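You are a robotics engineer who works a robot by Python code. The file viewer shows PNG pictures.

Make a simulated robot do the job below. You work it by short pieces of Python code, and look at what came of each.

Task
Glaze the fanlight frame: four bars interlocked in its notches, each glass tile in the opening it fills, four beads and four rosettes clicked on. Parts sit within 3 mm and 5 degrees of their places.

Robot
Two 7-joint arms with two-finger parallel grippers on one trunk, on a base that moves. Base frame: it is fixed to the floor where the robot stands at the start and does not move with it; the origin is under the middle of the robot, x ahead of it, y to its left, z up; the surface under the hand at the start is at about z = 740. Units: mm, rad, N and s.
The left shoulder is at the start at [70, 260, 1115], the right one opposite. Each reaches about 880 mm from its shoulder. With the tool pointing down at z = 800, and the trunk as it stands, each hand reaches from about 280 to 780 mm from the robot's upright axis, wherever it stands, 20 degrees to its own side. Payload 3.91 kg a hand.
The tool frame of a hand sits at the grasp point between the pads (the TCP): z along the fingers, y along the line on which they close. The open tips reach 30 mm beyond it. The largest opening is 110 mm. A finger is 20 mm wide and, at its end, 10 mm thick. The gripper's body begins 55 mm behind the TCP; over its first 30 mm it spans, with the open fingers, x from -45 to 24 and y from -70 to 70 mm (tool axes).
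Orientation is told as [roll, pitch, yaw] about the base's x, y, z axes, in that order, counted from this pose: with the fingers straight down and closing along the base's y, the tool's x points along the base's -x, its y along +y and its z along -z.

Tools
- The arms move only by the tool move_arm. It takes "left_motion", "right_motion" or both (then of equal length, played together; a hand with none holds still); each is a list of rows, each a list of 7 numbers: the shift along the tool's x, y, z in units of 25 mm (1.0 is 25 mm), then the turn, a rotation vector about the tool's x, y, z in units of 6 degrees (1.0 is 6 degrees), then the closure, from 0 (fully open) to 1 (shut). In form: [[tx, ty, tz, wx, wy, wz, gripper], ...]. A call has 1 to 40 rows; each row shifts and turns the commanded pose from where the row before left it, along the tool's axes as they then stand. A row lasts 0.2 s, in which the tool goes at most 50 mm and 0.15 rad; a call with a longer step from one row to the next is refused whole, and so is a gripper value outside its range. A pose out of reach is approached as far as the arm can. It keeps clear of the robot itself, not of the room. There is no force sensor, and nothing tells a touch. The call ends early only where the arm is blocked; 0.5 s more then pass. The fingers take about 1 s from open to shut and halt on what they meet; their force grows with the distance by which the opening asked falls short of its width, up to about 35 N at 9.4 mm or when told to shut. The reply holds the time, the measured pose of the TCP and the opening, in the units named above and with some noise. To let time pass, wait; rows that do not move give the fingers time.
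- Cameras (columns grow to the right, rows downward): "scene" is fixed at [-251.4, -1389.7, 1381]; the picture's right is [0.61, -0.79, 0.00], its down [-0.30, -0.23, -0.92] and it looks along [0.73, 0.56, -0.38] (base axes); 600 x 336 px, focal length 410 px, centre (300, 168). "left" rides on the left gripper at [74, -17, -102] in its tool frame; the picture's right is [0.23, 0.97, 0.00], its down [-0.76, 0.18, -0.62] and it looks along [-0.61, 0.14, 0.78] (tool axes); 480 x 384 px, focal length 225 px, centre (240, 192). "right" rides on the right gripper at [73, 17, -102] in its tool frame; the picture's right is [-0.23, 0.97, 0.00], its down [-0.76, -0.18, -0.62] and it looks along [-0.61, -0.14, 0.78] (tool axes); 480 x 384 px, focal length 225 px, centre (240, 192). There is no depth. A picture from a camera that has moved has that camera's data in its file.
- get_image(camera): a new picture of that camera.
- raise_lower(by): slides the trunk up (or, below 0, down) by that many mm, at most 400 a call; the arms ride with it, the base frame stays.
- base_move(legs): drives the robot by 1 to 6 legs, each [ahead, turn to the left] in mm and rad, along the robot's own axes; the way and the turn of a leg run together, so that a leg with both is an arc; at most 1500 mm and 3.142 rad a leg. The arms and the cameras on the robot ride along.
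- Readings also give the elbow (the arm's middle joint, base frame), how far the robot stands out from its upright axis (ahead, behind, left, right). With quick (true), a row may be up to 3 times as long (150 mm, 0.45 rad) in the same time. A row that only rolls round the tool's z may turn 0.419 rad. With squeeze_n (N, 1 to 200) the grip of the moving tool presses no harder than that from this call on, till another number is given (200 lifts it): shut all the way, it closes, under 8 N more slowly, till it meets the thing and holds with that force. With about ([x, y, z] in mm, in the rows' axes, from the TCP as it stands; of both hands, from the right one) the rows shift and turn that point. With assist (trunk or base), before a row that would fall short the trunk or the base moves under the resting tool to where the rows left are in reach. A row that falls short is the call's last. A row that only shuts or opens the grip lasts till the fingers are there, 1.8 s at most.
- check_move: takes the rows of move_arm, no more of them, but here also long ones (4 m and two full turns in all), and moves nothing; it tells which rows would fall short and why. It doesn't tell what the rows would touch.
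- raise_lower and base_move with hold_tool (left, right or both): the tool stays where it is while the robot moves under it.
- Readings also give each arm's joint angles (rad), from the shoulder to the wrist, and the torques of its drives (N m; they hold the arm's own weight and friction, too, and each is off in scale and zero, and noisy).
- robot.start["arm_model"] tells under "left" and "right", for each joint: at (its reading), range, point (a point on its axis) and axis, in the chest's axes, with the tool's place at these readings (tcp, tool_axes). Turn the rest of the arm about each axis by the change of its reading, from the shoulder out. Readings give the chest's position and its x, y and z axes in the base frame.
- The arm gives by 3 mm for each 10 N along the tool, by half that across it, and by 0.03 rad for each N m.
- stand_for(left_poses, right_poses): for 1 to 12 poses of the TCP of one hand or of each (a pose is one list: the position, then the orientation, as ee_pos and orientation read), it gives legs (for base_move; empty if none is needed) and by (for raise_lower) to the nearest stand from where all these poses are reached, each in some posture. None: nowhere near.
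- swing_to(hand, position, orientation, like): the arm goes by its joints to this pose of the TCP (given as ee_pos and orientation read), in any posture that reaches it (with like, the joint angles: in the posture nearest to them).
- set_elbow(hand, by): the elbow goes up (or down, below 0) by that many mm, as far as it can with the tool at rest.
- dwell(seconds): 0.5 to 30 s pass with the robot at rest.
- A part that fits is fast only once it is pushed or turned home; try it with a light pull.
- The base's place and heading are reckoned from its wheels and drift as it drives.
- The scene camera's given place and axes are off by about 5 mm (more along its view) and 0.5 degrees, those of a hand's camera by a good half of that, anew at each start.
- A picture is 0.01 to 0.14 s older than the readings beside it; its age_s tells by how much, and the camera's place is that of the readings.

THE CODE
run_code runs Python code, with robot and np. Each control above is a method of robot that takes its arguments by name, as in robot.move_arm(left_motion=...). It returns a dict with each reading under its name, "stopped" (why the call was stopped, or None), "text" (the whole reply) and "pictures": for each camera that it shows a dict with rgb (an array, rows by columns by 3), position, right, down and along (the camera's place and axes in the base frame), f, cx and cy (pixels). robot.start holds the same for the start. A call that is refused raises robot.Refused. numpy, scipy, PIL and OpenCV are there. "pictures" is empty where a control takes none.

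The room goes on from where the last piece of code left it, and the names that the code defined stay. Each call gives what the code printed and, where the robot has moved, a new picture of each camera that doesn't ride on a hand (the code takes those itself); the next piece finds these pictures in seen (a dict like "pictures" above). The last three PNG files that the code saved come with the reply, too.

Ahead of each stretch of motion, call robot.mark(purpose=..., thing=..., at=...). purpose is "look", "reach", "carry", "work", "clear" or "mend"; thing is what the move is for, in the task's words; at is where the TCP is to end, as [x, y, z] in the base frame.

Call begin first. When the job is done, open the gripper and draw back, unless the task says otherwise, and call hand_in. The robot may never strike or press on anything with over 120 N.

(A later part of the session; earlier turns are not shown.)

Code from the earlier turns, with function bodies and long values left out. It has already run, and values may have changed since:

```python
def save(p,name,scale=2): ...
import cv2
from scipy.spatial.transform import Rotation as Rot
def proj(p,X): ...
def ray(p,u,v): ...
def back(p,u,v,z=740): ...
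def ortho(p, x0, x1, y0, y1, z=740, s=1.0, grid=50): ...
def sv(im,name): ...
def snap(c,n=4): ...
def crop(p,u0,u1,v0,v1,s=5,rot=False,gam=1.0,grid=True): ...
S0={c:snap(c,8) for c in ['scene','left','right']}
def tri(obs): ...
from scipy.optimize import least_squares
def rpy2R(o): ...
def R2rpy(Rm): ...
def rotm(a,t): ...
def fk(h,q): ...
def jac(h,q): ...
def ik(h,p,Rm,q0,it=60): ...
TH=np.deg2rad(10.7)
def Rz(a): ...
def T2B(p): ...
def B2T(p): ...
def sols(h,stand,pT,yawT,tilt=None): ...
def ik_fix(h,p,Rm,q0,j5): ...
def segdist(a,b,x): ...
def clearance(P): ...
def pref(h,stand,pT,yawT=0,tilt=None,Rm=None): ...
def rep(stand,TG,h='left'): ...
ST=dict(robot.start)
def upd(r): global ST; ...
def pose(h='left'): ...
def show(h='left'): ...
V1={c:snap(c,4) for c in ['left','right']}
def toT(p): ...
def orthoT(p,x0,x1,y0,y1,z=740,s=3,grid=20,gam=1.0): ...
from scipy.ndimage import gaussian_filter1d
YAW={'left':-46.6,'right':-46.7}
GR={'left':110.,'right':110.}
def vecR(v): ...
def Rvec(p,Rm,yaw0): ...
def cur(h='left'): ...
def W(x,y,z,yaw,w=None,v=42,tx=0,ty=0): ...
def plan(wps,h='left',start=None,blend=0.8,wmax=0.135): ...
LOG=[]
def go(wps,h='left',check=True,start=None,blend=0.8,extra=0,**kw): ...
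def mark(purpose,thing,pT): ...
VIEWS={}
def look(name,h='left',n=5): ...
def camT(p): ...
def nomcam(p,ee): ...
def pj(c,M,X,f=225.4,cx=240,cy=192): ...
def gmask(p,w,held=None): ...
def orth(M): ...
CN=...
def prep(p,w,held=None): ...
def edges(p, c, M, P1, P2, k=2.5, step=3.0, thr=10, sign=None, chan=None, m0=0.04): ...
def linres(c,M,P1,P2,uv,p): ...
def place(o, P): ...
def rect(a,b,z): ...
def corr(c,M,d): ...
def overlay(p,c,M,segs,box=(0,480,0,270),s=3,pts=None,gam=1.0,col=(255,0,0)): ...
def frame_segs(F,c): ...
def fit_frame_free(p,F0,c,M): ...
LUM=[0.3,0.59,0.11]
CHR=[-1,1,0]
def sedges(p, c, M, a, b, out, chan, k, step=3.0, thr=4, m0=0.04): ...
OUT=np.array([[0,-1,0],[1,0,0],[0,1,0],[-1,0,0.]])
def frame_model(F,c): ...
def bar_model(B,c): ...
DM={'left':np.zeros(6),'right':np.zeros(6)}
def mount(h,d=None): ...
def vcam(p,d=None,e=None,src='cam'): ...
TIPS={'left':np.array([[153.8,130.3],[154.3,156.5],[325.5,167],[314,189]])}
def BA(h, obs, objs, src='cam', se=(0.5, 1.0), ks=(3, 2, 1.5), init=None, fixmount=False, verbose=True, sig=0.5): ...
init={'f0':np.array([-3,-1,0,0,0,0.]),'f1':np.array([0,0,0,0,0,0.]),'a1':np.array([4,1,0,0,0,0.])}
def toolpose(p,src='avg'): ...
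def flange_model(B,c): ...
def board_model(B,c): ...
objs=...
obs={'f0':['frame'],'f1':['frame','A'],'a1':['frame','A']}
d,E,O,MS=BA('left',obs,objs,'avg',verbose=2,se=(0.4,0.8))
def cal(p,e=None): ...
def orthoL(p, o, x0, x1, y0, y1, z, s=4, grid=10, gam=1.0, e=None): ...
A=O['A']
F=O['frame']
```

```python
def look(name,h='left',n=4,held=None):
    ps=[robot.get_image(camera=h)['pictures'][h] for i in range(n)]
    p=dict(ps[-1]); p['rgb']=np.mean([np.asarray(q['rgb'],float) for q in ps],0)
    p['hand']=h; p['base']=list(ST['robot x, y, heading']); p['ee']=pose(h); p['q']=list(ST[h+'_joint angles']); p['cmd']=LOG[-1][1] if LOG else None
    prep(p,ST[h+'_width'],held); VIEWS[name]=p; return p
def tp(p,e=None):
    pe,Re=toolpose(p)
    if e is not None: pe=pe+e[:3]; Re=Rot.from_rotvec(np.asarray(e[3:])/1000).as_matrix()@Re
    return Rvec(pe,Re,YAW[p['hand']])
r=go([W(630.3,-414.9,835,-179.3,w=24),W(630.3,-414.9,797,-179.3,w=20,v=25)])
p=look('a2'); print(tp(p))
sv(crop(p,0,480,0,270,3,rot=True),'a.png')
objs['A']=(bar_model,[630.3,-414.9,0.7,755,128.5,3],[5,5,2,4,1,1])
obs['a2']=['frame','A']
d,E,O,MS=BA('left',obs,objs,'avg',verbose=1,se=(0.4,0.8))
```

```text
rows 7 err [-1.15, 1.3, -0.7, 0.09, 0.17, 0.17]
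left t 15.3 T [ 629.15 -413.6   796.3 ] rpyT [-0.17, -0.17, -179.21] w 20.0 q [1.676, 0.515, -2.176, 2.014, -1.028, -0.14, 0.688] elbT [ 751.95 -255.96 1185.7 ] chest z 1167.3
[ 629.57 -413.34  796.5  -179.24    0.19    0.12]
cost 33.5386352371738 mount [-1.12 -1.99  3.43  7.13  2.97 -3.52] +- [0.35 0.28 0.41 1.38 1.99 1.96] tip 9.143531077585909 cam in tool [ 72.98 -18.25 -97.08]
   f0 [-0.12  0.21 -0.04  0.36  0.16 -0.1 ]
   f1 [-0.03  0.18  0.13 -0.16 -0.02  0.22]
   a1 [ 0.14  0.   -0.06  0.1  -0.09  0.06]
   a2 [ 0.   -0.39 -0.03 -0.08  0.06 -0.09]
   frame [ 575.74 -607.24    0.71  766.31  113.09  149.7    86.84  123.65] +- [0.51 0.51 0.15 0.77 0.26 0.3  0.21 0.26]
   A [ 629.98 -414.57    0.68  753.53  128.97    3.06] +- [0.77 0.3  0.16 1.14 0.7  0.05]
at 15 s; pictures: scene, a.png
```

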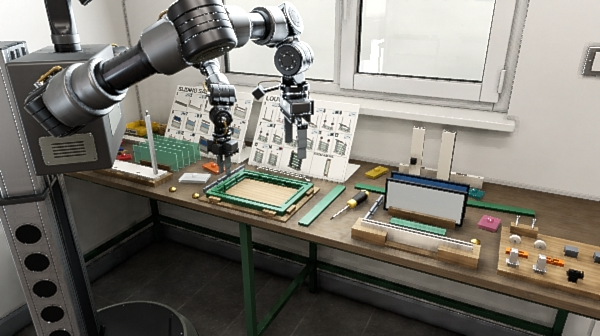

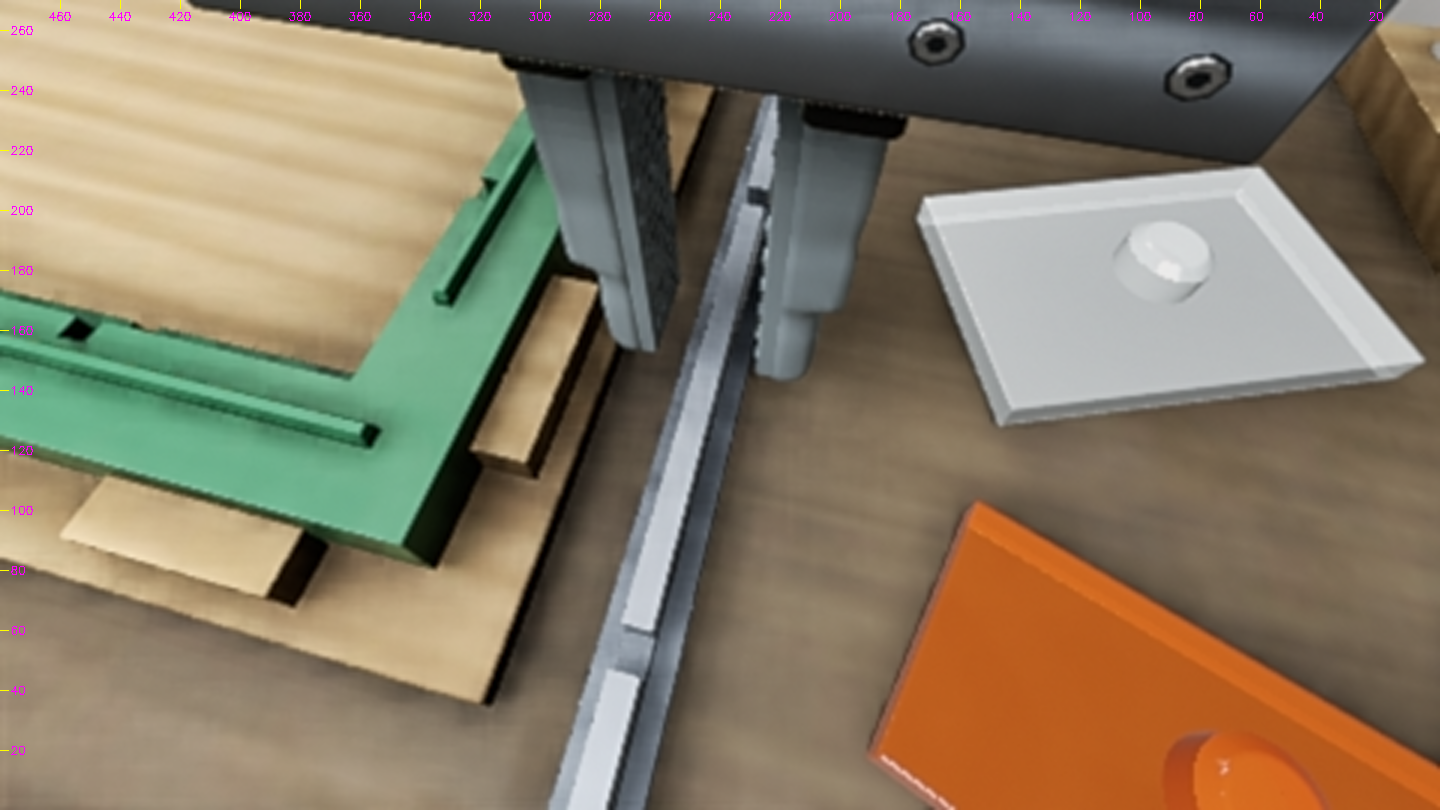

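```python
DM['left']=d.copy(); EV=dict(E); A=O['A']; F=O['frame']
def prof(p,o,a,b,z,wd=1.5,e=None,chan=LUM,st=0.1):
    # profile along a line a->b (object axes), averaged across +-wd
    c,M=vcam(p,None,e,'avg'); a=np.array(a,float); b=np.array(b,float); L=np.linalg.norm(b-a); t=(b-a)/L; n=np.array([-t[1],t[0]])
    s=np.arange(0,L,st); P=a+s[:,None,None]*t+np.linspace(-wd,wd,7)[None,:,None]*n
    X=place(o,np.concatenate([P,np.full(P.shape[:2]+(1,),z)],-1)); uv=pj(c,M,X,p['f'],p['cx'],p['cy']).astype('float32')-0.5
    im=(np.asarray(p['rgb'],float)@np.asarray(chan,float)).astype('float32')
    return s,cv2.remap(im,uv[...,0],uv[...,1],cv2.INTER_CUBIC).mean(1)
def edge1(p,o,pt,dr,z,sign,r=2.5,wd=1.5,e=None,chan=LUM):
    pt=np.array(pt,float); dr=np.array(dr,float); s,y=prof(p,o,pt-dr*(r+1),pt+dr*(r+1),z,wd,e,chan)
    g=gaussian_filter1d(y,3,order=1,mode='nearest')*sign; i=g[10:-10].argmax()+10
    w=np.clip(g-0.7*g[i],0,None); w[np.abs(s-s[i])>1.5]=0
    return float(pt@dr+(s*w).sum()/w.sum()-(r+1))
for z in (753,754.5,756):
    for v in ('a1','a2'):
        print(z,v,np.array([edge1(VIEWS[v],A,(x,0),(1,0),z,sg,e=E[v]) for x,sg in [(-52.5,-1),(-46,1),(57.5,-1),(64,1)]]), np.array([edge1(VIEWS[v],A,(x,0),(1,0),z,sg,e=E[v]) for x,sg in [(-129,1),(129,-1)]]) if v=='a1' else '')
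for v in ('f1',):
    p=VIEWS[v]
    for y in (126,-126): print('short side',y,np.array([edge1(p,F,(x,y),(1,0),F[3],sg,e=E[v]) for x,sg in [(-43,-1),(-36.5,1),(29,-1),(35.5,1)]]))
    for x in (89.5,-89.5): print('long side',x,np.array([edge1(p,F,(x,y),(0,1),F[3],sg,e=E[v]) for y,sg in [(-53,-1),(-46.5,1),(57,-1),(63.5,1)]]))
    print('notch ends',[edge1(p,F,(x,129),(0,1),F[3],1,e=E[v]) for x in (-39.7,32)],[edge1(p,F,(92.5,y),(1,0),F[3],1,e=E[v]) for y in (-49.7,60.2)],[edge1(p,F,(-92.5,y),(1,0),F[3],-1,e=E[v]) for y in (-49.7,60.2)])
sv(np.hstack([orthoL(VIEWS[v],A,-70,90,-30,30,754,8,e=E[v]) for v in ('a1','a2')]),'a.png')
sv(orthoL(VIEWS['a2'],F,10,130,40,170,F[3],10,e=E['a2']),'b.png')
```

```text
753 a1 [-52.69 -47.34  57.14  63.94] [-129.93  128.93]
753 a2 [-53.43 -46.93  56.89  64.02] 
754.5 a1 [-51.57 -46.25  57.6   64.36] [-128.34  128.96]
754.5 a2 [-52.1  -45.66  57.06  64.12] 
756 a1 [-50.46 -45.16  58.07  64.79] [-126.86  129.  ]
756 a2 [-50.78 -44.39  57.22  64.22] 
short side 126 [-43.34 -36.62  28.76  35.52]
short side -126 [-42.91 -37.06  29.03  34.41]
long side 89.5 [-51.52 -46.7   57.34  63.44]
long side -89.5 [-52.22 -46.11  57.17  63.74]
notch ends [128.93399807223295, 129.01872831675234] [92.1563708764858, 92.42625015618981] [-91.44540147862074, -92.52623142453102]
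at 15 s; pictures: a.png, b.png
```

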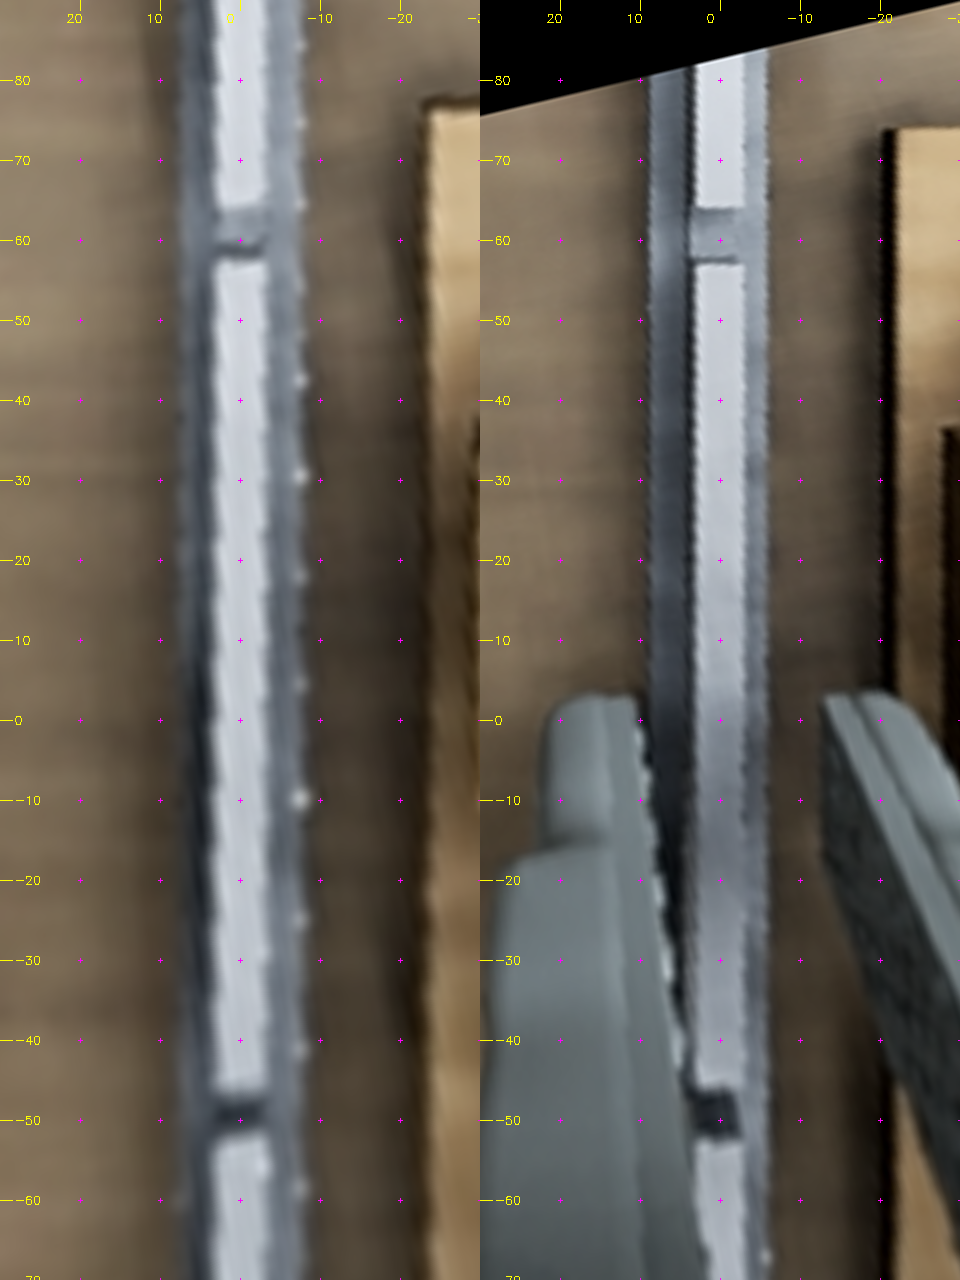

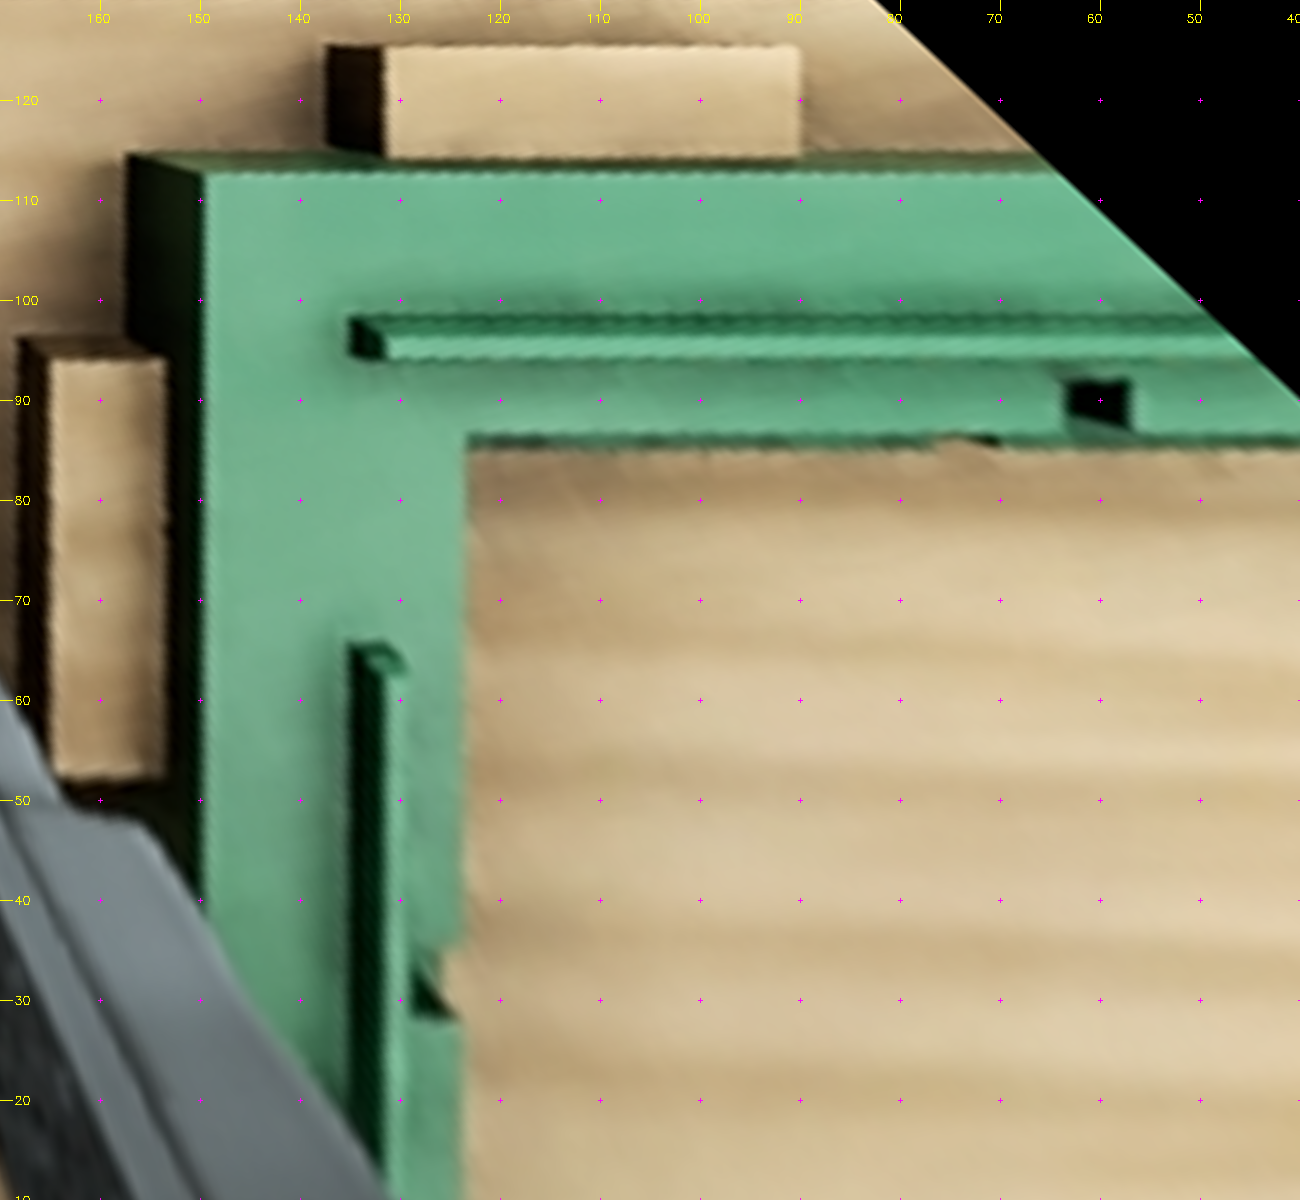

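```python
def grip(w,h='left',n=1,**kw):
    r=upd(robot.move_arm(**{h+'_motion':[[0]*6+[float(1-w/110)]]*n},**kw)); GR[h]=w; show(h); return r
r=go([W(630.3,-414.6,775.7,-179.3,v=15)],blend=0.5)
r=grip(0)
p=look('a3'); print(tp(p))
sv(crop(p,140,340,0,260,5,rot=True),'a.png')
```

```text
rows 3 err [0.93, -0.92, -1.2, 0.04, -0.23, -0.12]
left t 16.3 T [ 631.23 -415.52  774.5 ] rpyT [0.23, 0.11, -179.26] w 20.0 q [1.625, 0.506, -2.183, 1.97, -1.004, -0.178, 0.654] elbT [ 748.95 -259.98 1169.4 ] chest z 1167.3
left t 17.1 T [ 630.59 -416.22  774.5 ] rpyT [0.23, 0.11, -179.26] w 5.6 q [1.627, 0.506, -2.183, 1.972, -1.005, -0.176, 0.654] elbT [ 752.59 -260.66 1170.9 ] chest z 1167.3
[ 630.67 -415.77  775.38 -179.3    -0.17   -0.15]
at 17 s; pictures: scene, a.png
```

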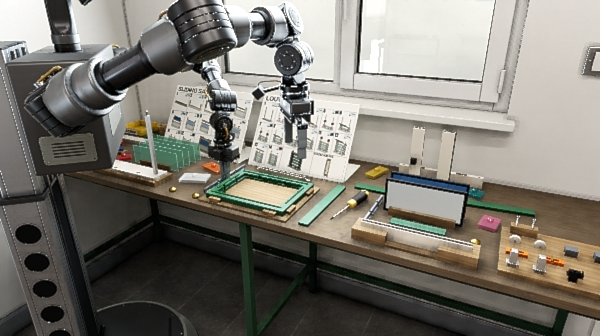

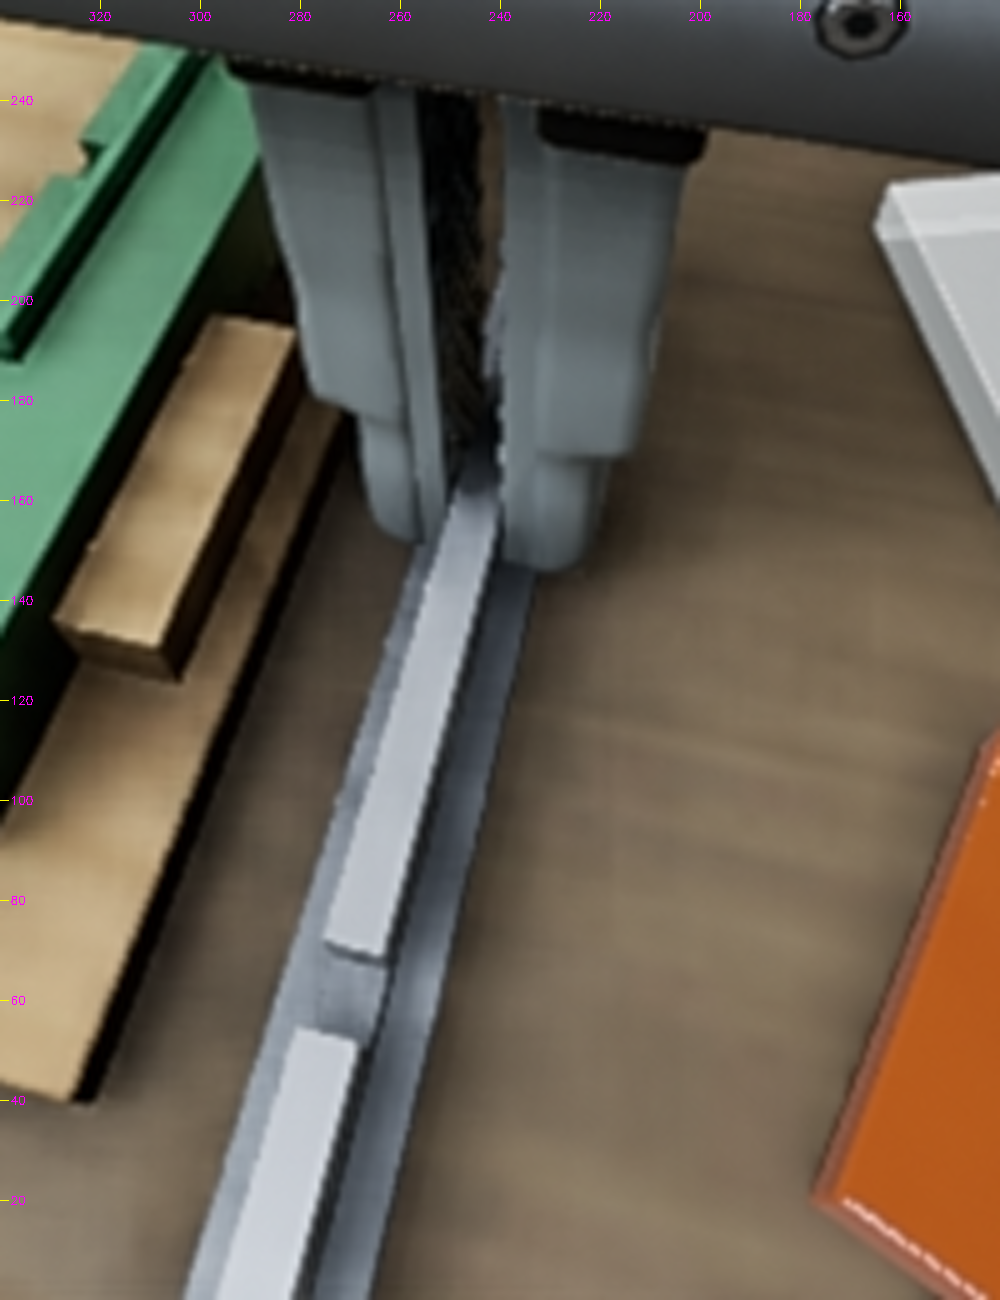

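```python
FR=F.copy()
def F2T(x,y,F_=None):
    F_=FR if F_ is None else F_; return place(F_,[x,y,0])[:2]
def inhand_bar(p,z0,xs,slot=None,hw=3.0):
    # bar's top face in tool axes: y offset, yaw(deg) at assumed height z0
    c,M=mount(p['hand']); q=dict(p); q['mask']=np.zeros((384,480),np.uint8); B=np.zeros(3); B[2]=hw
    def sg(B): return [([xs[0],B[0]+s*B[2]+xs[0]*np.deg2rad(B[1]),z0],[xs[1],B[0]+s*B[2]+xs[1]*np.deg2rad(B[1]),z0],[0,s,0]) for s in (-1,1)]
    for k in (3,1.5):
        U=[sedges(q,c,M,a,b,n,LUM,k,step=2) for a,b,n in sg(B)]
        s=least_squares(lambda B:np.concatenate([linres(c,M,a,b,u,q) for (a,b,n),u in zip(sg(B),U)]),B,loss='soft_l1',f_scale=0.15); B=s.x
    return B,np.std(s.fun),[len(u) for u in U]
def edge_tool(p,pt,dr,sign,r=2.5,wd=1.5,across=(0,1,0),chan=LUM):
    c,M=mount(p['hand']); s=np.arange(-r-1,r+1,0.05); X=np.array(pt,float)+s[:,None,None]*np.array(dr,float)+np.linspace(-wd,wd,7)[None,:,None]*np.array(across,float)
    uv=pj(c,M,X).astype('float32')-0.5; im=(np.asarray(p['rgb'],float)@np.asarray(chan,float)).astype('float32')
    y=cv2.remap(im,uv[...,0],uv[...,1],cv2.INTER_CUBIC).mean(1); g=gaussian_filter1d(y,4,order=1,mode='nearest')*sign; i=g[20:-20].argmax()+20
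    w=np.clip(g-0.7*g[i],0,None); w[np.abs(s-s[i])>1.2]=0
    return float(np.dot(pt,dr)+(s*w).sum()/w.sum())
for z0 in (20,21,22): print(z0,inhand_bar(VIEWS['a3'],z0,(14,82)),edge_tool(VIEWS['a3'],(56.7,0,z0),(1,0,0),-1),edge_tool(VIEWS['a3'],(63.7,0,z0),(1,0,0),1))
tx,ty=F2T(32.1,0.3)
mark('carry','first long bar',[tx,ty,788])
r=go([W(630.6,-416,825,-179.3,v=30),W(tx+5,ty+25,835,-98),W(tx,ty,812,-89.3,v=20)])
HB=[[[x,y,z] for x in (-130,130) for y in (-8,8) for z in (20,38)]]
HB=[[[x,y,z] for x in (-130,95) for y in (-8,8) for z in (20,38)]]
p=look('a4',held=HB); print(tp(p))
for z0 in (21,): print(z0,inhand_bar(p,z0,(14,82)),edge_tool(p,(56.7,0,z0),(1,0,0),-1),edge_tool(p,(63.7,0,z0),(1,0,0),1))
sv(crop(p,0,480,0,270,3,rot=True),'a.png')
```

```text
20 (array([ 0.08, -0.21,  2.96]), np.float64(0.17921097970730313), [64, 62]) 56.54549200611152 63.504958051216626
21 (array([ 0.23, -0.21,  2.99]), np.float64(0.18893917665383003), [64, 62]) 56.41159311492875 63.426466115477794
22 (array([ 0.38, -0.21,  3.01]), np.float64(0.17909162208557064), [63, 62]) 56.27697177479914 63.339159126726855
rows 16 err [1.04, 1.08, 0.5, -0.41, -0.11, -0.12]
left t 20.8 T [ 608.87 -605.47  812.5 ] rpyT [0.11, -0.11, -89.71] w 5.6 q [1.573, 0.105, -1.936, 1.312, -1.218, 0.089, 2.044] elbT [ 662.95 -390.88 1157.3 ] chest z 1167.0
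[ 609.33 -605.67  813.12  -89.66   -0.08   -0.13]
21 (array([ 0.3 , -0.3 ,  2.96]), np.float64(0.16533054840441355), [63, 62]) 56.375634719762935 63.44053021613386
at 21 s; pictures: scene, a.png
```

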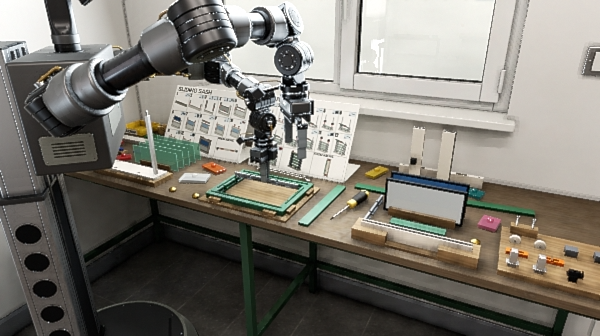

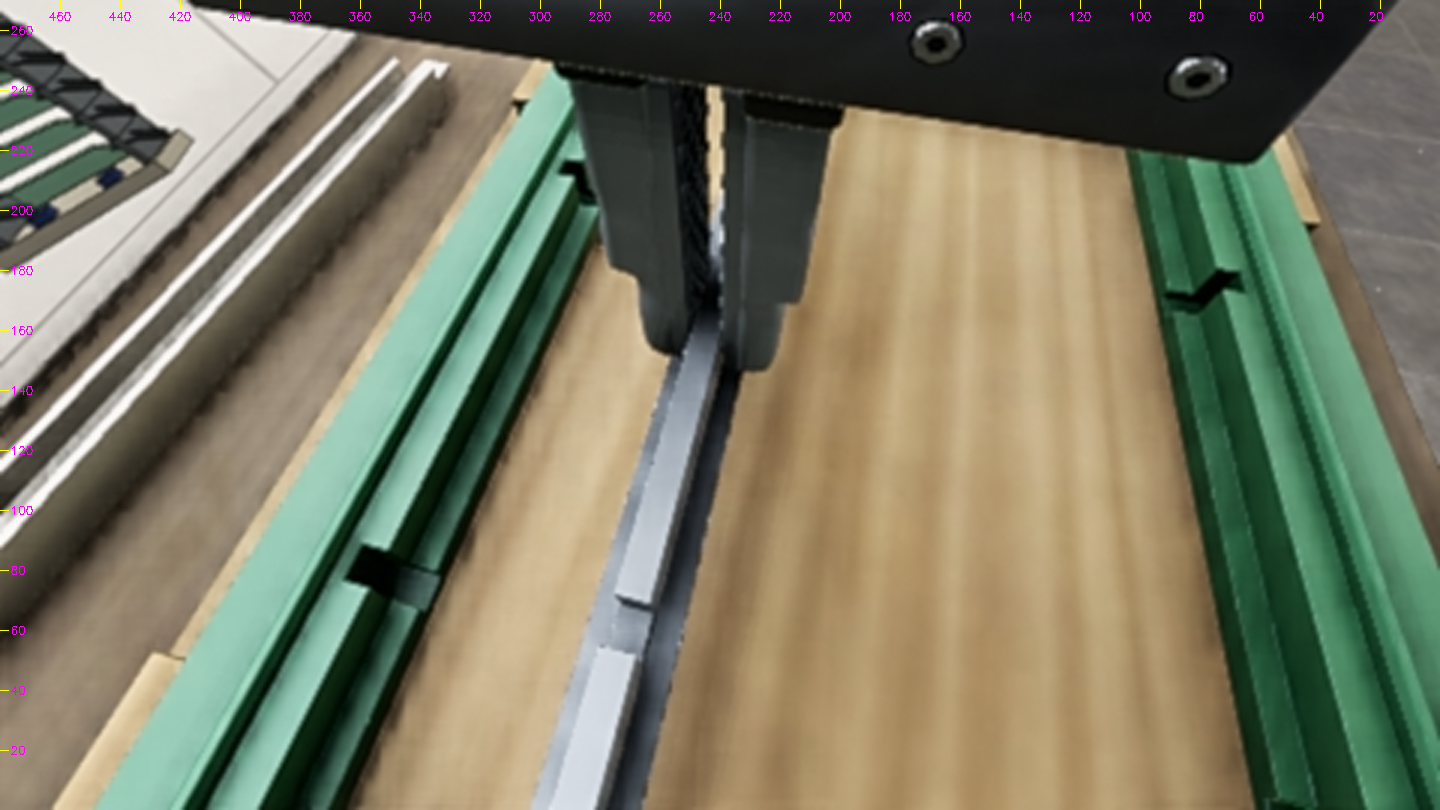

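```python
def frame_model2(F,c):
    S=frame_model(F,c); o=F[:3]; z,ao,bo,ai,bi,y1,y2,x1,x2,hw,dp=F[3:14]; Rm=Rz(np.deg2rad(o[2])); kw=dict(m0=0.22,step=2.0,thr=8)
    def add(a,b,n): S.append((place(o,a+[z]),place(o,b+[z]),Rm@np.array(n+[0.]),LUM,kw))
    for s in (1,-1):
        for y in (y1,y2):
            add([s*ai,y-hw],[s*(ai+dp),y-hw],[0,1]); add([s*ai,y+hw],[s*(ai+dp),y+hw],[0,-1]); add([s*(ai+dp),y-hw],[s*(ai+dp),y+hw],[-s,0])
        for x in (x1,x2):
            add([x-hw,s*bi],[x-hw,s*(bi+dp)],[1,0]); add([x+hw,s*bi],[x+hw,s*(bi+dp)],[-1,0]); add([x-hw,s*(bi+dp)],[x+hw,s*(bi+dp)],[0,-s])
    return S
objs={'frame':(frame_model2,list(F[:8])+[-49.2,60.35,-40,32.1,3.4,5.5],[50]*8+[2]*6)}
obs={'f0':['frame'],'f1':['frame'],'a1':['frame'],'a2':['frame'],'a3':['frame'],'a4':['frame']}
d,E,O,MS=BA('left',obs,objs,'avg',verbose=1,se=(0.45,0.9),init=EV,ks=(2,1.5,1.2))
p=VIEWS['a4']; c,M=vcam(p,d,E['a4'],'avg')
sv(overlay(p,c,M,[s[:2] for s in frame_model2(O['frame'],c)],pts=np.vstack([m[3] for m in MS if m[0]=='a4'])),'a.png')
```

```text
cost 42.39974138930601 mount [-1.31 -2.28  3.25  5.31  4.41 -4.41] +- [0.29 0.24 0.39 1.11 1.63 1.68] tip 9.164341659393115 cam in tool [ 73.27 -18.52 -97.04]
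   f0 [-0.28  0.26  0.14  0.43  0.44 -0.13]
   f1 [ 0.04  0.16  0.1  -0.16 -0.12 -0.11]
   a1 [ 0.08  0.03 -0.19  0.24 -0.15 -0.05]
   a2 [ 0.15 -0.46  0.16 -0.07  0.05  0.16]
   a3 [ 0.1  -0.23  0.06 -0.01  0.08  0.15]
   a4 [-0.09  0.24 -0.27 -0.19 -0.27  0.23]
   frame [ 576.1  -607.35    0.78  766.7   112.94  149.73   86.85  123.67  -49.47   60.4   -40.     31.77    3.26    5.34] +- [0.36 0.41 0.13 0.57 0.2  0.25 0.16 0.2  0.31 0.22 0.29 0.25 0.09 0.12]
at 21 s; pictures: a.png
```

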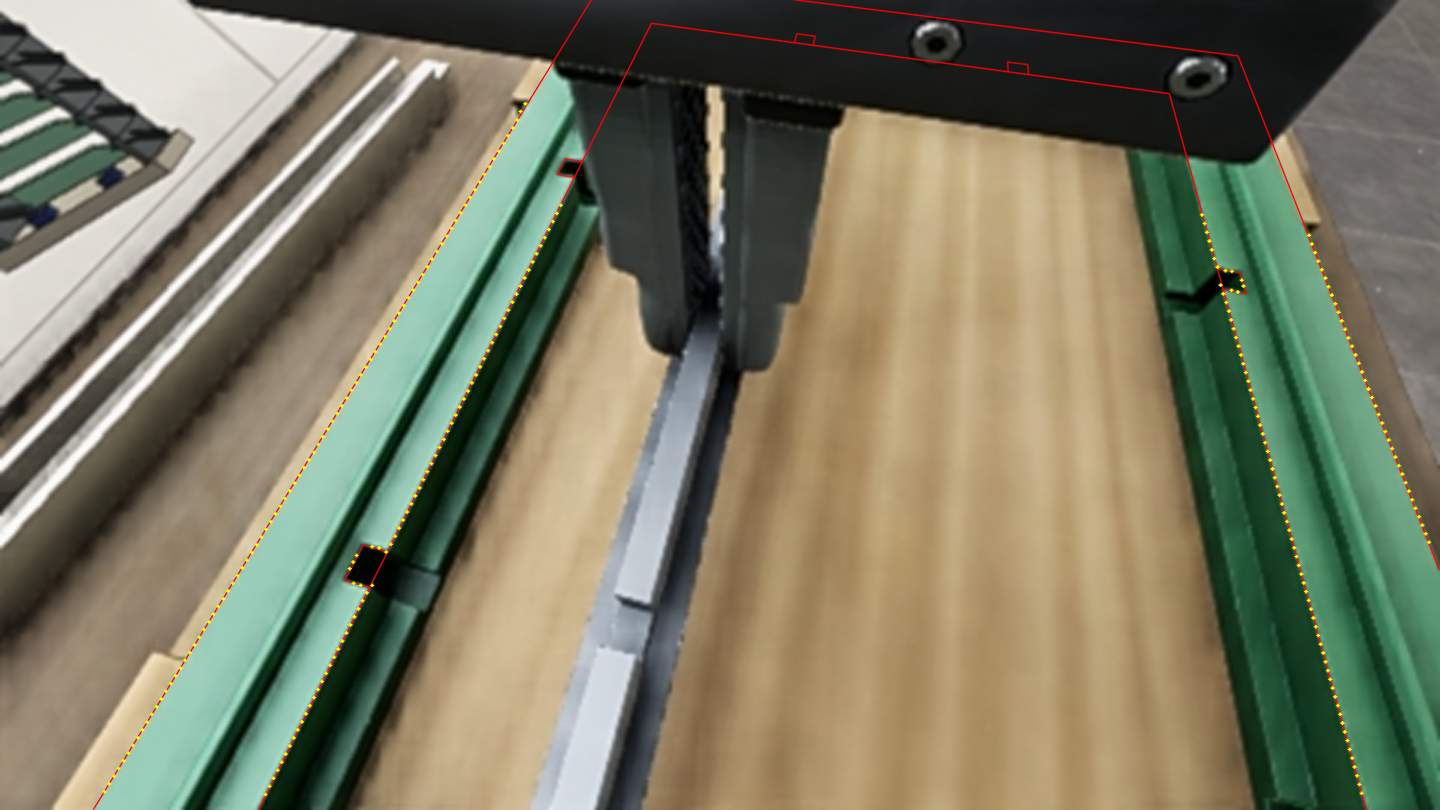

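```python
DM['left']=d.copy(); EV=dict(E); FR=O['frame'].copy()
def locate(p,F_=None,model=frame_model2,se=(0.6,1.0),ks=(3,2,1.3),e0=None,pic=None,verbose=True):
    # correction of this view's tool pose so that the frame model fits
    F_=FR if F_ is None else F_; e=np.zeros(6) if e0 is None else np.array(e0,float)
    se6=np.r_[[se[0]]*3,[se[1]]*3] if len(se)==2 else np.array(se,float)
    for k in ks:
        c,M=vcam(p,None,e,'avg'); S=[s for s in model(F_,c) if s[3] is not None]
        U=[sedges(p,c,M,s[0],s[1],s[2],s[3],k,**(s[4] if len(s)>4 else {})) for s in S]
        SU=[(s,u) for s,u in zip(S,U) if len(u)]
        def f(e,parts=False):
            c,M=vcam(p,None,e,'avg'); r=[linres(c,M,s[0],s[1],u,p) for s,u in SU]
            if parts: return r
            return np.concatenate([np.sign(q)*np.sqrt(2*(np.sqrt(1+(q/0.25)**2)-1))*0.25/0.4/np.sqrt(max(1,len(q)/12)) for q in r]+[e/se6])
        s_=least_squares(f,e,method='lm'); e=s_.x
    r=np.concatenate(f(e,True)); sd=np.sqrt(np.diag(np.linalg.inv(s_.jac.T@s_.jac)))
    if verbose: print('locate e',e,'sd',sd,'n',len(r),'med|r|',round(float(np.median(np.abs(r))),2))
    if pic: c,M=vcam(p,None,e,'avg'); sv(overlay(p,c,M,[s[:2] for s in S],pts=np.vstack([u for s,u in SU])),pic)
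    p['e']=e; return e
def tool2F(p,X,e=None):
    e=p.get('e') if e is None else e; v=tp(p,e); Wd=v[:3]+np.asarray(X,float)@vecR(v).T
    return (Wd-[FR[0],FR[1],0])@Rz(np.deg2rad(FR[2]))
p=VIEWS['a4']; locate(p)
B,sd,n=inhand_bar(p,20.8,(14,82)); xs=0.5*(edge_tool(p,(56.7,0,20.8),(1,0,0),-1)+edge_tool(p,(63.7,0,20.8),(1,0,0),1)); print(B,xs)
def barends(p,B,xc,zb=36.8,hl=128.7):
    X=np.array([[xc+s*hl,B[0]+(xc+s*hl)*np.deg2rad(B[1]),zb] for s in (1,0,-1)]); return tool2F(p,X)
print(barends(p,B,xs-60.4), tp(p,p['e']))
print(inhand_bar(VIEWS['a3'],20.8,(14,82)), inhand_bar(p,20.8,(14,55)), inhand_bar(p,20.8,(45,82)))
sv(np.hstack([orthoL(VIEWS[v],[630.3,-414.7,0.75],-20,90,-20,20,754.7,10,e=EV[v]) for v in ('a2','a3')]),'a.png')
```

```text
locate e [-0.11  0.27 -0.25 -0.36 -0.46  0.31] sd [0.11 0.12 0.08 0.83 0.88 0.64] n 277 med|r| 0.09
[ 0.24 -0.4   2.96] 60.045825561184145
[[  33.53  129.78  775.84]
 [  33.48    1.08  776.07]
 [  33.43 -127.63  776.31]] [ 609.22 -605.4   812.87  -89.64   -0.1    -0.16]
(array([ 0.18, -0.32,  2.99]), np.float64(0.18202534379996752), [64, 62]) (array([ 0.29, -0.47,  2.98]), np.float64(0.11820338195143497), [36, 36]) (array([ 0.19, -0.36,  2.94]), np.float64(0.1793766850695799), [37, 37])
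at 21 s; pictures: a.png
```

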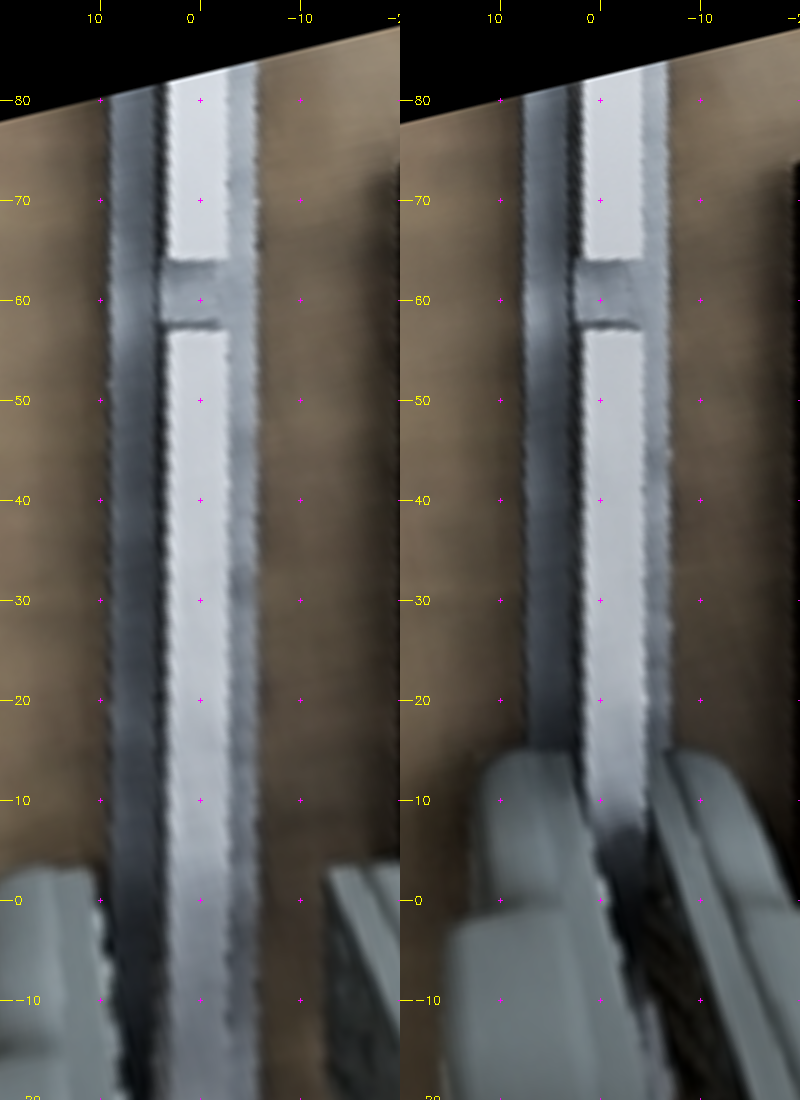

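```python
def rel(steps,h='left',v=12,blend=0.4,**kw):
    # steps: list of cumulative (dx,dy,dz,dyaw[,tx,ty]) in the frame's axes
    a=cur(h); wps=[]
    for s in steps:
        s=list(s)+[0]*(6-len(s)); dxy=Rz(np.deg2rad(FR[2]))@[s[0],s[1],0]
        wps.append(dict(v6=a+np.array([dxy[0],dxy[1],s[2],s[3],s[4],s[5]]),w=None,v=v))
    return go(wps,h,check=False,start=a,blend=blend,**kw)
def barcheck(name,z0=20.8,slot=60.4,hl=128.7,xs=(14,82),held=None,sx=60.1):
    p=look(name,held=HB if held is None else held); locate(p)
    B,sd,n=inhand_bar(p,z0,xs); x=0.5*(edge_tool(p,(sx-3.5,0,z0),(1,0,0),-1)+edge_tool(p,(sx+3.5,0,z0),(1,0,0),1))
    print('inhand',B,round(x,2),'tool',tp(p,p['e'])); E_=barends(p,B,x-slot,z0+16,hl); print(E_); return E_
mark('work','first long bar',[tx,ty,788])
rel([(-1.6,-1.08,-7.5,0)],v=6)
E_=barcheck('a5')
```

```text
rows 2 err [-0.81, -0.28, -0.3, 0.0, 0.0, -0.11]
left t 21.6 T [ 606.47 -606.85  804.7 ] rpyT [0.23, -0.11, -89.71] w 5.6 q [1.56, 0.089, -1.963, 1.295, -1.189, 0.091, 2.046] elbT [ 662.32 -394.23 1153.6 ] chest z 1169.2
locate e [-0.52 -0.16 -0.83 -0.63 -0.23  0.42] sd [0.1  0.11 0.07 0.8  0.86 0.62] n 278 med|r| 0.07
inhand [ 0.24 -0.4   2.96] 60.04 tool [ 606.22 -606.99  804.83  -89.69   -0.08   -0.21]
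[[  30.64  128.24  767.85]
 [  30.49   -0.46  768.03]
 [  30.34 -129.16  768.21]]
at 22 s; pictures: scene
```

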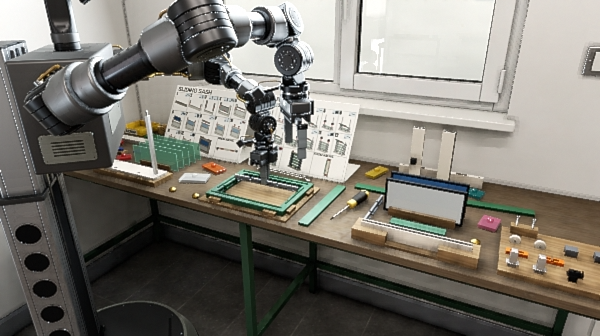

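```python
E_=barcheck('a5b')
rel([(31.9-E_[1,0],-E_[1,1],-0.2,0)],v=6,extra=1)
E_=barcheck('a6')
```

```text
locate e [-0.52 -0.16 -0.83 -0.61 -0.22  0.43] sd [0.1  0.11 0.07 0.8  0.86 0.62] n 278 med|r| 0.07
inhand [ 0.24 -0.4   2.96] 60.04 tool [ 606.22 -606.99  804.83  -89.69   -0.08   -0.21]
[[  30.64  128.24  767.85]
 [  30.49   -0.46  768.03]
 [  30.34 -129.16  768.21]]
rows 3 err [0.96, 0.2, -0.5, -0.0, -0.0, 0.11]
left t 22.4 T [ 608.84 -606.18  804.  ] rpyT [0.11, -0.11, -89.71] w 5.6 q [1.562, 0.096, -1.962, 1.302, -1.189, 0.089, 2.044] elbT [ 664.45 -393.2  1151.7 ] chest z 1169.1
locate e [-0.27  0.2   0.21 -0.02 -0.76  0.45] sd [0.1  0.12 0.07 0.81 0.87 0.64] n 274 med|r| 0.12
inhand [ 0.25 -0.43  2.96] 60.05 tool [ 608.24 -605.59  804.69  -89.72   -0.12   -0.08]
[[  32.63  129.6   767.63]
 [  32.46    0.89  767.89]
 [  32.29 -127.81  768.15]]
at 22 s; pictures: scene
```

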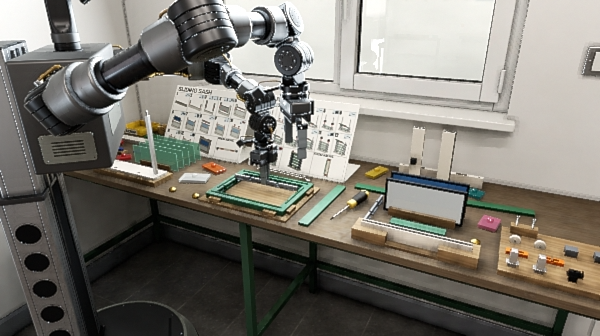

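```python
rel([(-0.35,-0.55,-0.3,0),(-0.35,-0.55,-3.7,0)],v=2.5,extra=1)
E_=barcheck('a7'); print(ST['left_joint torques'])
```

```text
rows 4 err [-1.02, -0.21, 1.1, 0.0, -0.74, -0.0]
left t 23.2 T [ 607.47 -606.94  801.4 ] rpyT [0.11, -0.86, -89.71] w 5.6 q [1.555, 0.101, -1.96, 1.307, -1.176, 0.075, 2.046] elbT [ 665.55 -390.05 1154.9 ] chest z 1169.1
locate e [-0.45  0.37  0.06  0.01 -0.51 -0.28] sd [0.1  0.11 0.07 0.79 0.86 0.63] n 276 med|r| 0.08
inhand [ 0.22 -0.43  2.95] 60.06 tool [ 607.3  -606.38  802.03  -89.73   -0.87   -0.12]
[[  31.69  128.34  763.29]
 [  31.5    -0.35  765.24]
 [  31.32 -129.04  767.2 ]]
[25.18, 0.99, 6.39, 0.68, -0.63, 0.31, 0.05]
at 23 s; pictures: scene
```

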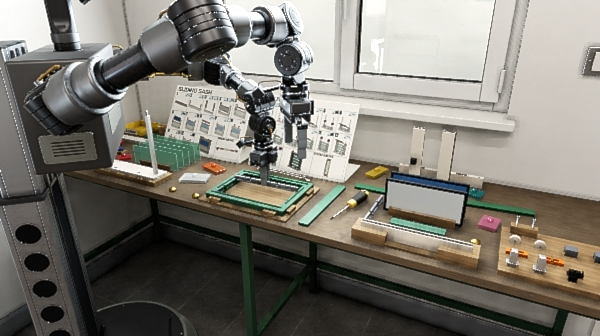

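```python
def rel(steps,h='left',v=12,blend=0.4,**kw):
    a=cur(h); a[4:]=0 if np.abs(a[4:]).max()<3 else a[4:]; wps=[]   # near-vertical: shift along the commanded (upright) axes
    for s in steps:
        s=list(s)+[0]*(6-len(s)); dxy=Rz(np.deg2rad(FR[2]))@[s[0],s[1],0]
        wps.append(dict(v6=a+np.array([dxy[0],dxy[1],s[2],s[3],s[4],s[5]]),w=None,v=v))
    return go(wps,h,check=False,start=a,blend=blend,**kw)
rel([(0.8,0.45,0,0)],v=0.6,extra=1)
E_=barcheck('a8'); print(ST['left_joint torques'])
```

```text
rows 4 err [1.04, -1.01, 1.3, -0.0, -0.06, -0.06]
left t 24.2 T [ 609.3  -607.49  802.7 ] rpyT [0.06, -0.06, -89.71] w 5.6 q [1.555, 0.093, -1.963, 1.288, -1.185, 0.093, 2.035] elbT [ 660.71 -392.5  1153.7 ] chest z 1169.1
locate e [-0.57  0.67 -0.75 -0.59 -0.43  0.74] sd [0.1  0.11 0.07 0.8  0.87 0.62] n 274 med|r| 0.11
inhand [ 0.2  -0.45  2.95] 60.05 tool [ 608.3  -605.99  801.49  -89.65   -0.02   -0.  ]
[[  32.37  129.26  764.64]
 [  32.41    0.56  764.69]
 [  32.44 -128.14  764.73]]
[27.45, 1.19, 6.69, -0.27, -0.55, -0.16, -0.06]
at 24 s; pictures: scene
```

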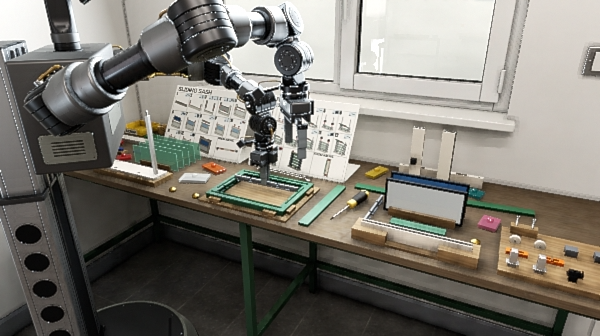

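```python
rel([(-0.3,-0.3,-2,0),(-0.3,-0.3,-15.5,0)],v=5,extra=1)
E_=barcheck('a9'); print(ST['left_joint torques'])
sv(crop(VIEWS['a9'],0,480,0,270,3,rot=True),'a.png')
```

```text
rows 5 err [-0.69, 0.49, -0.3, -0.0, 0.06, -0.17]
left t 25.3 T [ 608.32 -607.3   786.9 ] rpyT [0.17, 0.06, -89.71] w 5.6 q [1.529, 0.08, -1.976, 1.251, -1.171, 0.084, 2.018] elbT [ 658.4  -393.99 1146.3 ] chest z 1171.2
locate e [-0.75  0.41  0.63 -0.32 -0.3   0.44] sd [0.09 0.12 0.07 0.82 0.86 0.69] n 231 med|r| 0.1
inhand [ 0.19 -0.43  2.96] 60.05 tool [ 608.21 -607.    788.09  -89.65    0.06   -0.1 ]
[[  32.37  128.3   751.42]
 [  32.36   -0.4   751.29]
 [  32.36 -129.1   751.16]]
[24.44, 0.04, 5.95, -0.01, 0.34, -0.17, -0.01]
at 25 s; pictures: scene, a.png
```

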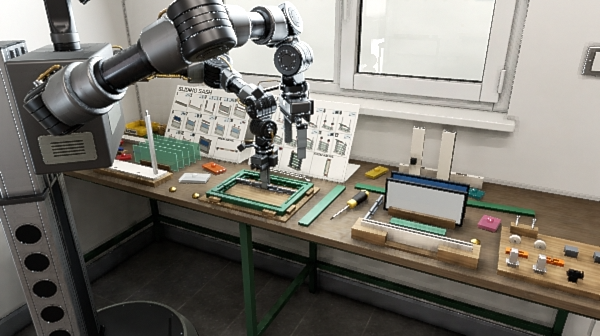

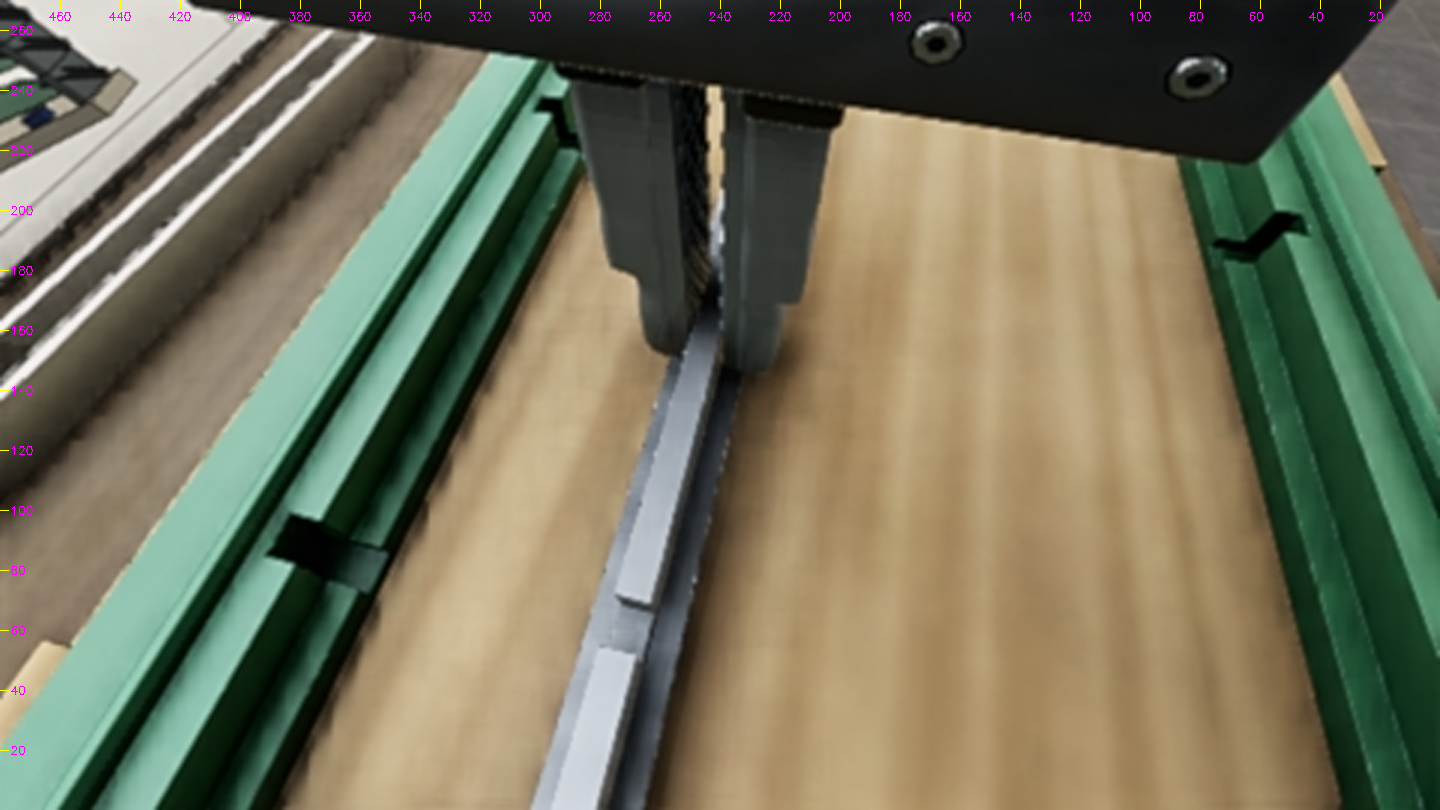

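```python
L0=dict(S0['left']); L0['hand']='left'; L0['ee']=(np.array(robot.start['left_ee_pos']),rpy2R(robot.start['left_orientation'])); prep(L0,110); VIEWS['s0']=L0
def bp(p,u,v,z,e=None):
    c,M=vcam(p,None,p.get('e') if e is None else e,'avg'); r=M@[(u-p['cx'])/p['f'],(v-p['cy'])/p['f'],1]; return c+r*(z-c[2])/r[2]
print('E far end',bp(L0,414,163,754),'E',bp(L0,452,100,754),'D far',bp(L0,372.5,100,754),'wall',bp(L0,440,128,738),bp(L0,400,190,738))
a=cur(); a[4:]=0
mark('clear','first long bar',[a[0],a[1],830])
grip(22)
go([W(a[0],a[1],835,a[3],v=25)],start=a,check=False,blend=0.3) if False else None
wps=[W(a[0],a[1],830,a[3],v=25),W(680,-330,960,-85),W(690,20,970,-45),W(650,320,960,0)]
rows,S=plan(wps,start=a); print(len(rows)); print(robot.check_move(left_motion=rows)['text'])
```

```text
E far end [765.96 420.11 754.  ] E [627.73 419.45 754.  ] D far [634.89 268.77 754.  ] wall [688.44 444.86 738.  ] [855.19 441.17 738.  ]
left t 26.0 T [ 608.65 -608.79  785.3 ] rpyT [0.17, 0.06, -89.83] w 22.2 q [1.525, 0.079, -1.976, 1.251, -1.169, 0.082, 2.018] elbT [ 656.92 -397.48 1138.5 ] chest z 1171.1
27
left hand would fall short: row 15, 16, 17, 18, 19, 20, 21, 22, 23, 24, 25, 26, 27 (row 15: joint 3, 4 at its end (1 is at the shoulder); short by 44.0 mm and 0.087 rad; another posture of the arm reaches the last pose; with assist the robot looks for a place from which the rows are in reach)
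at 26 s; pictures: scene
```

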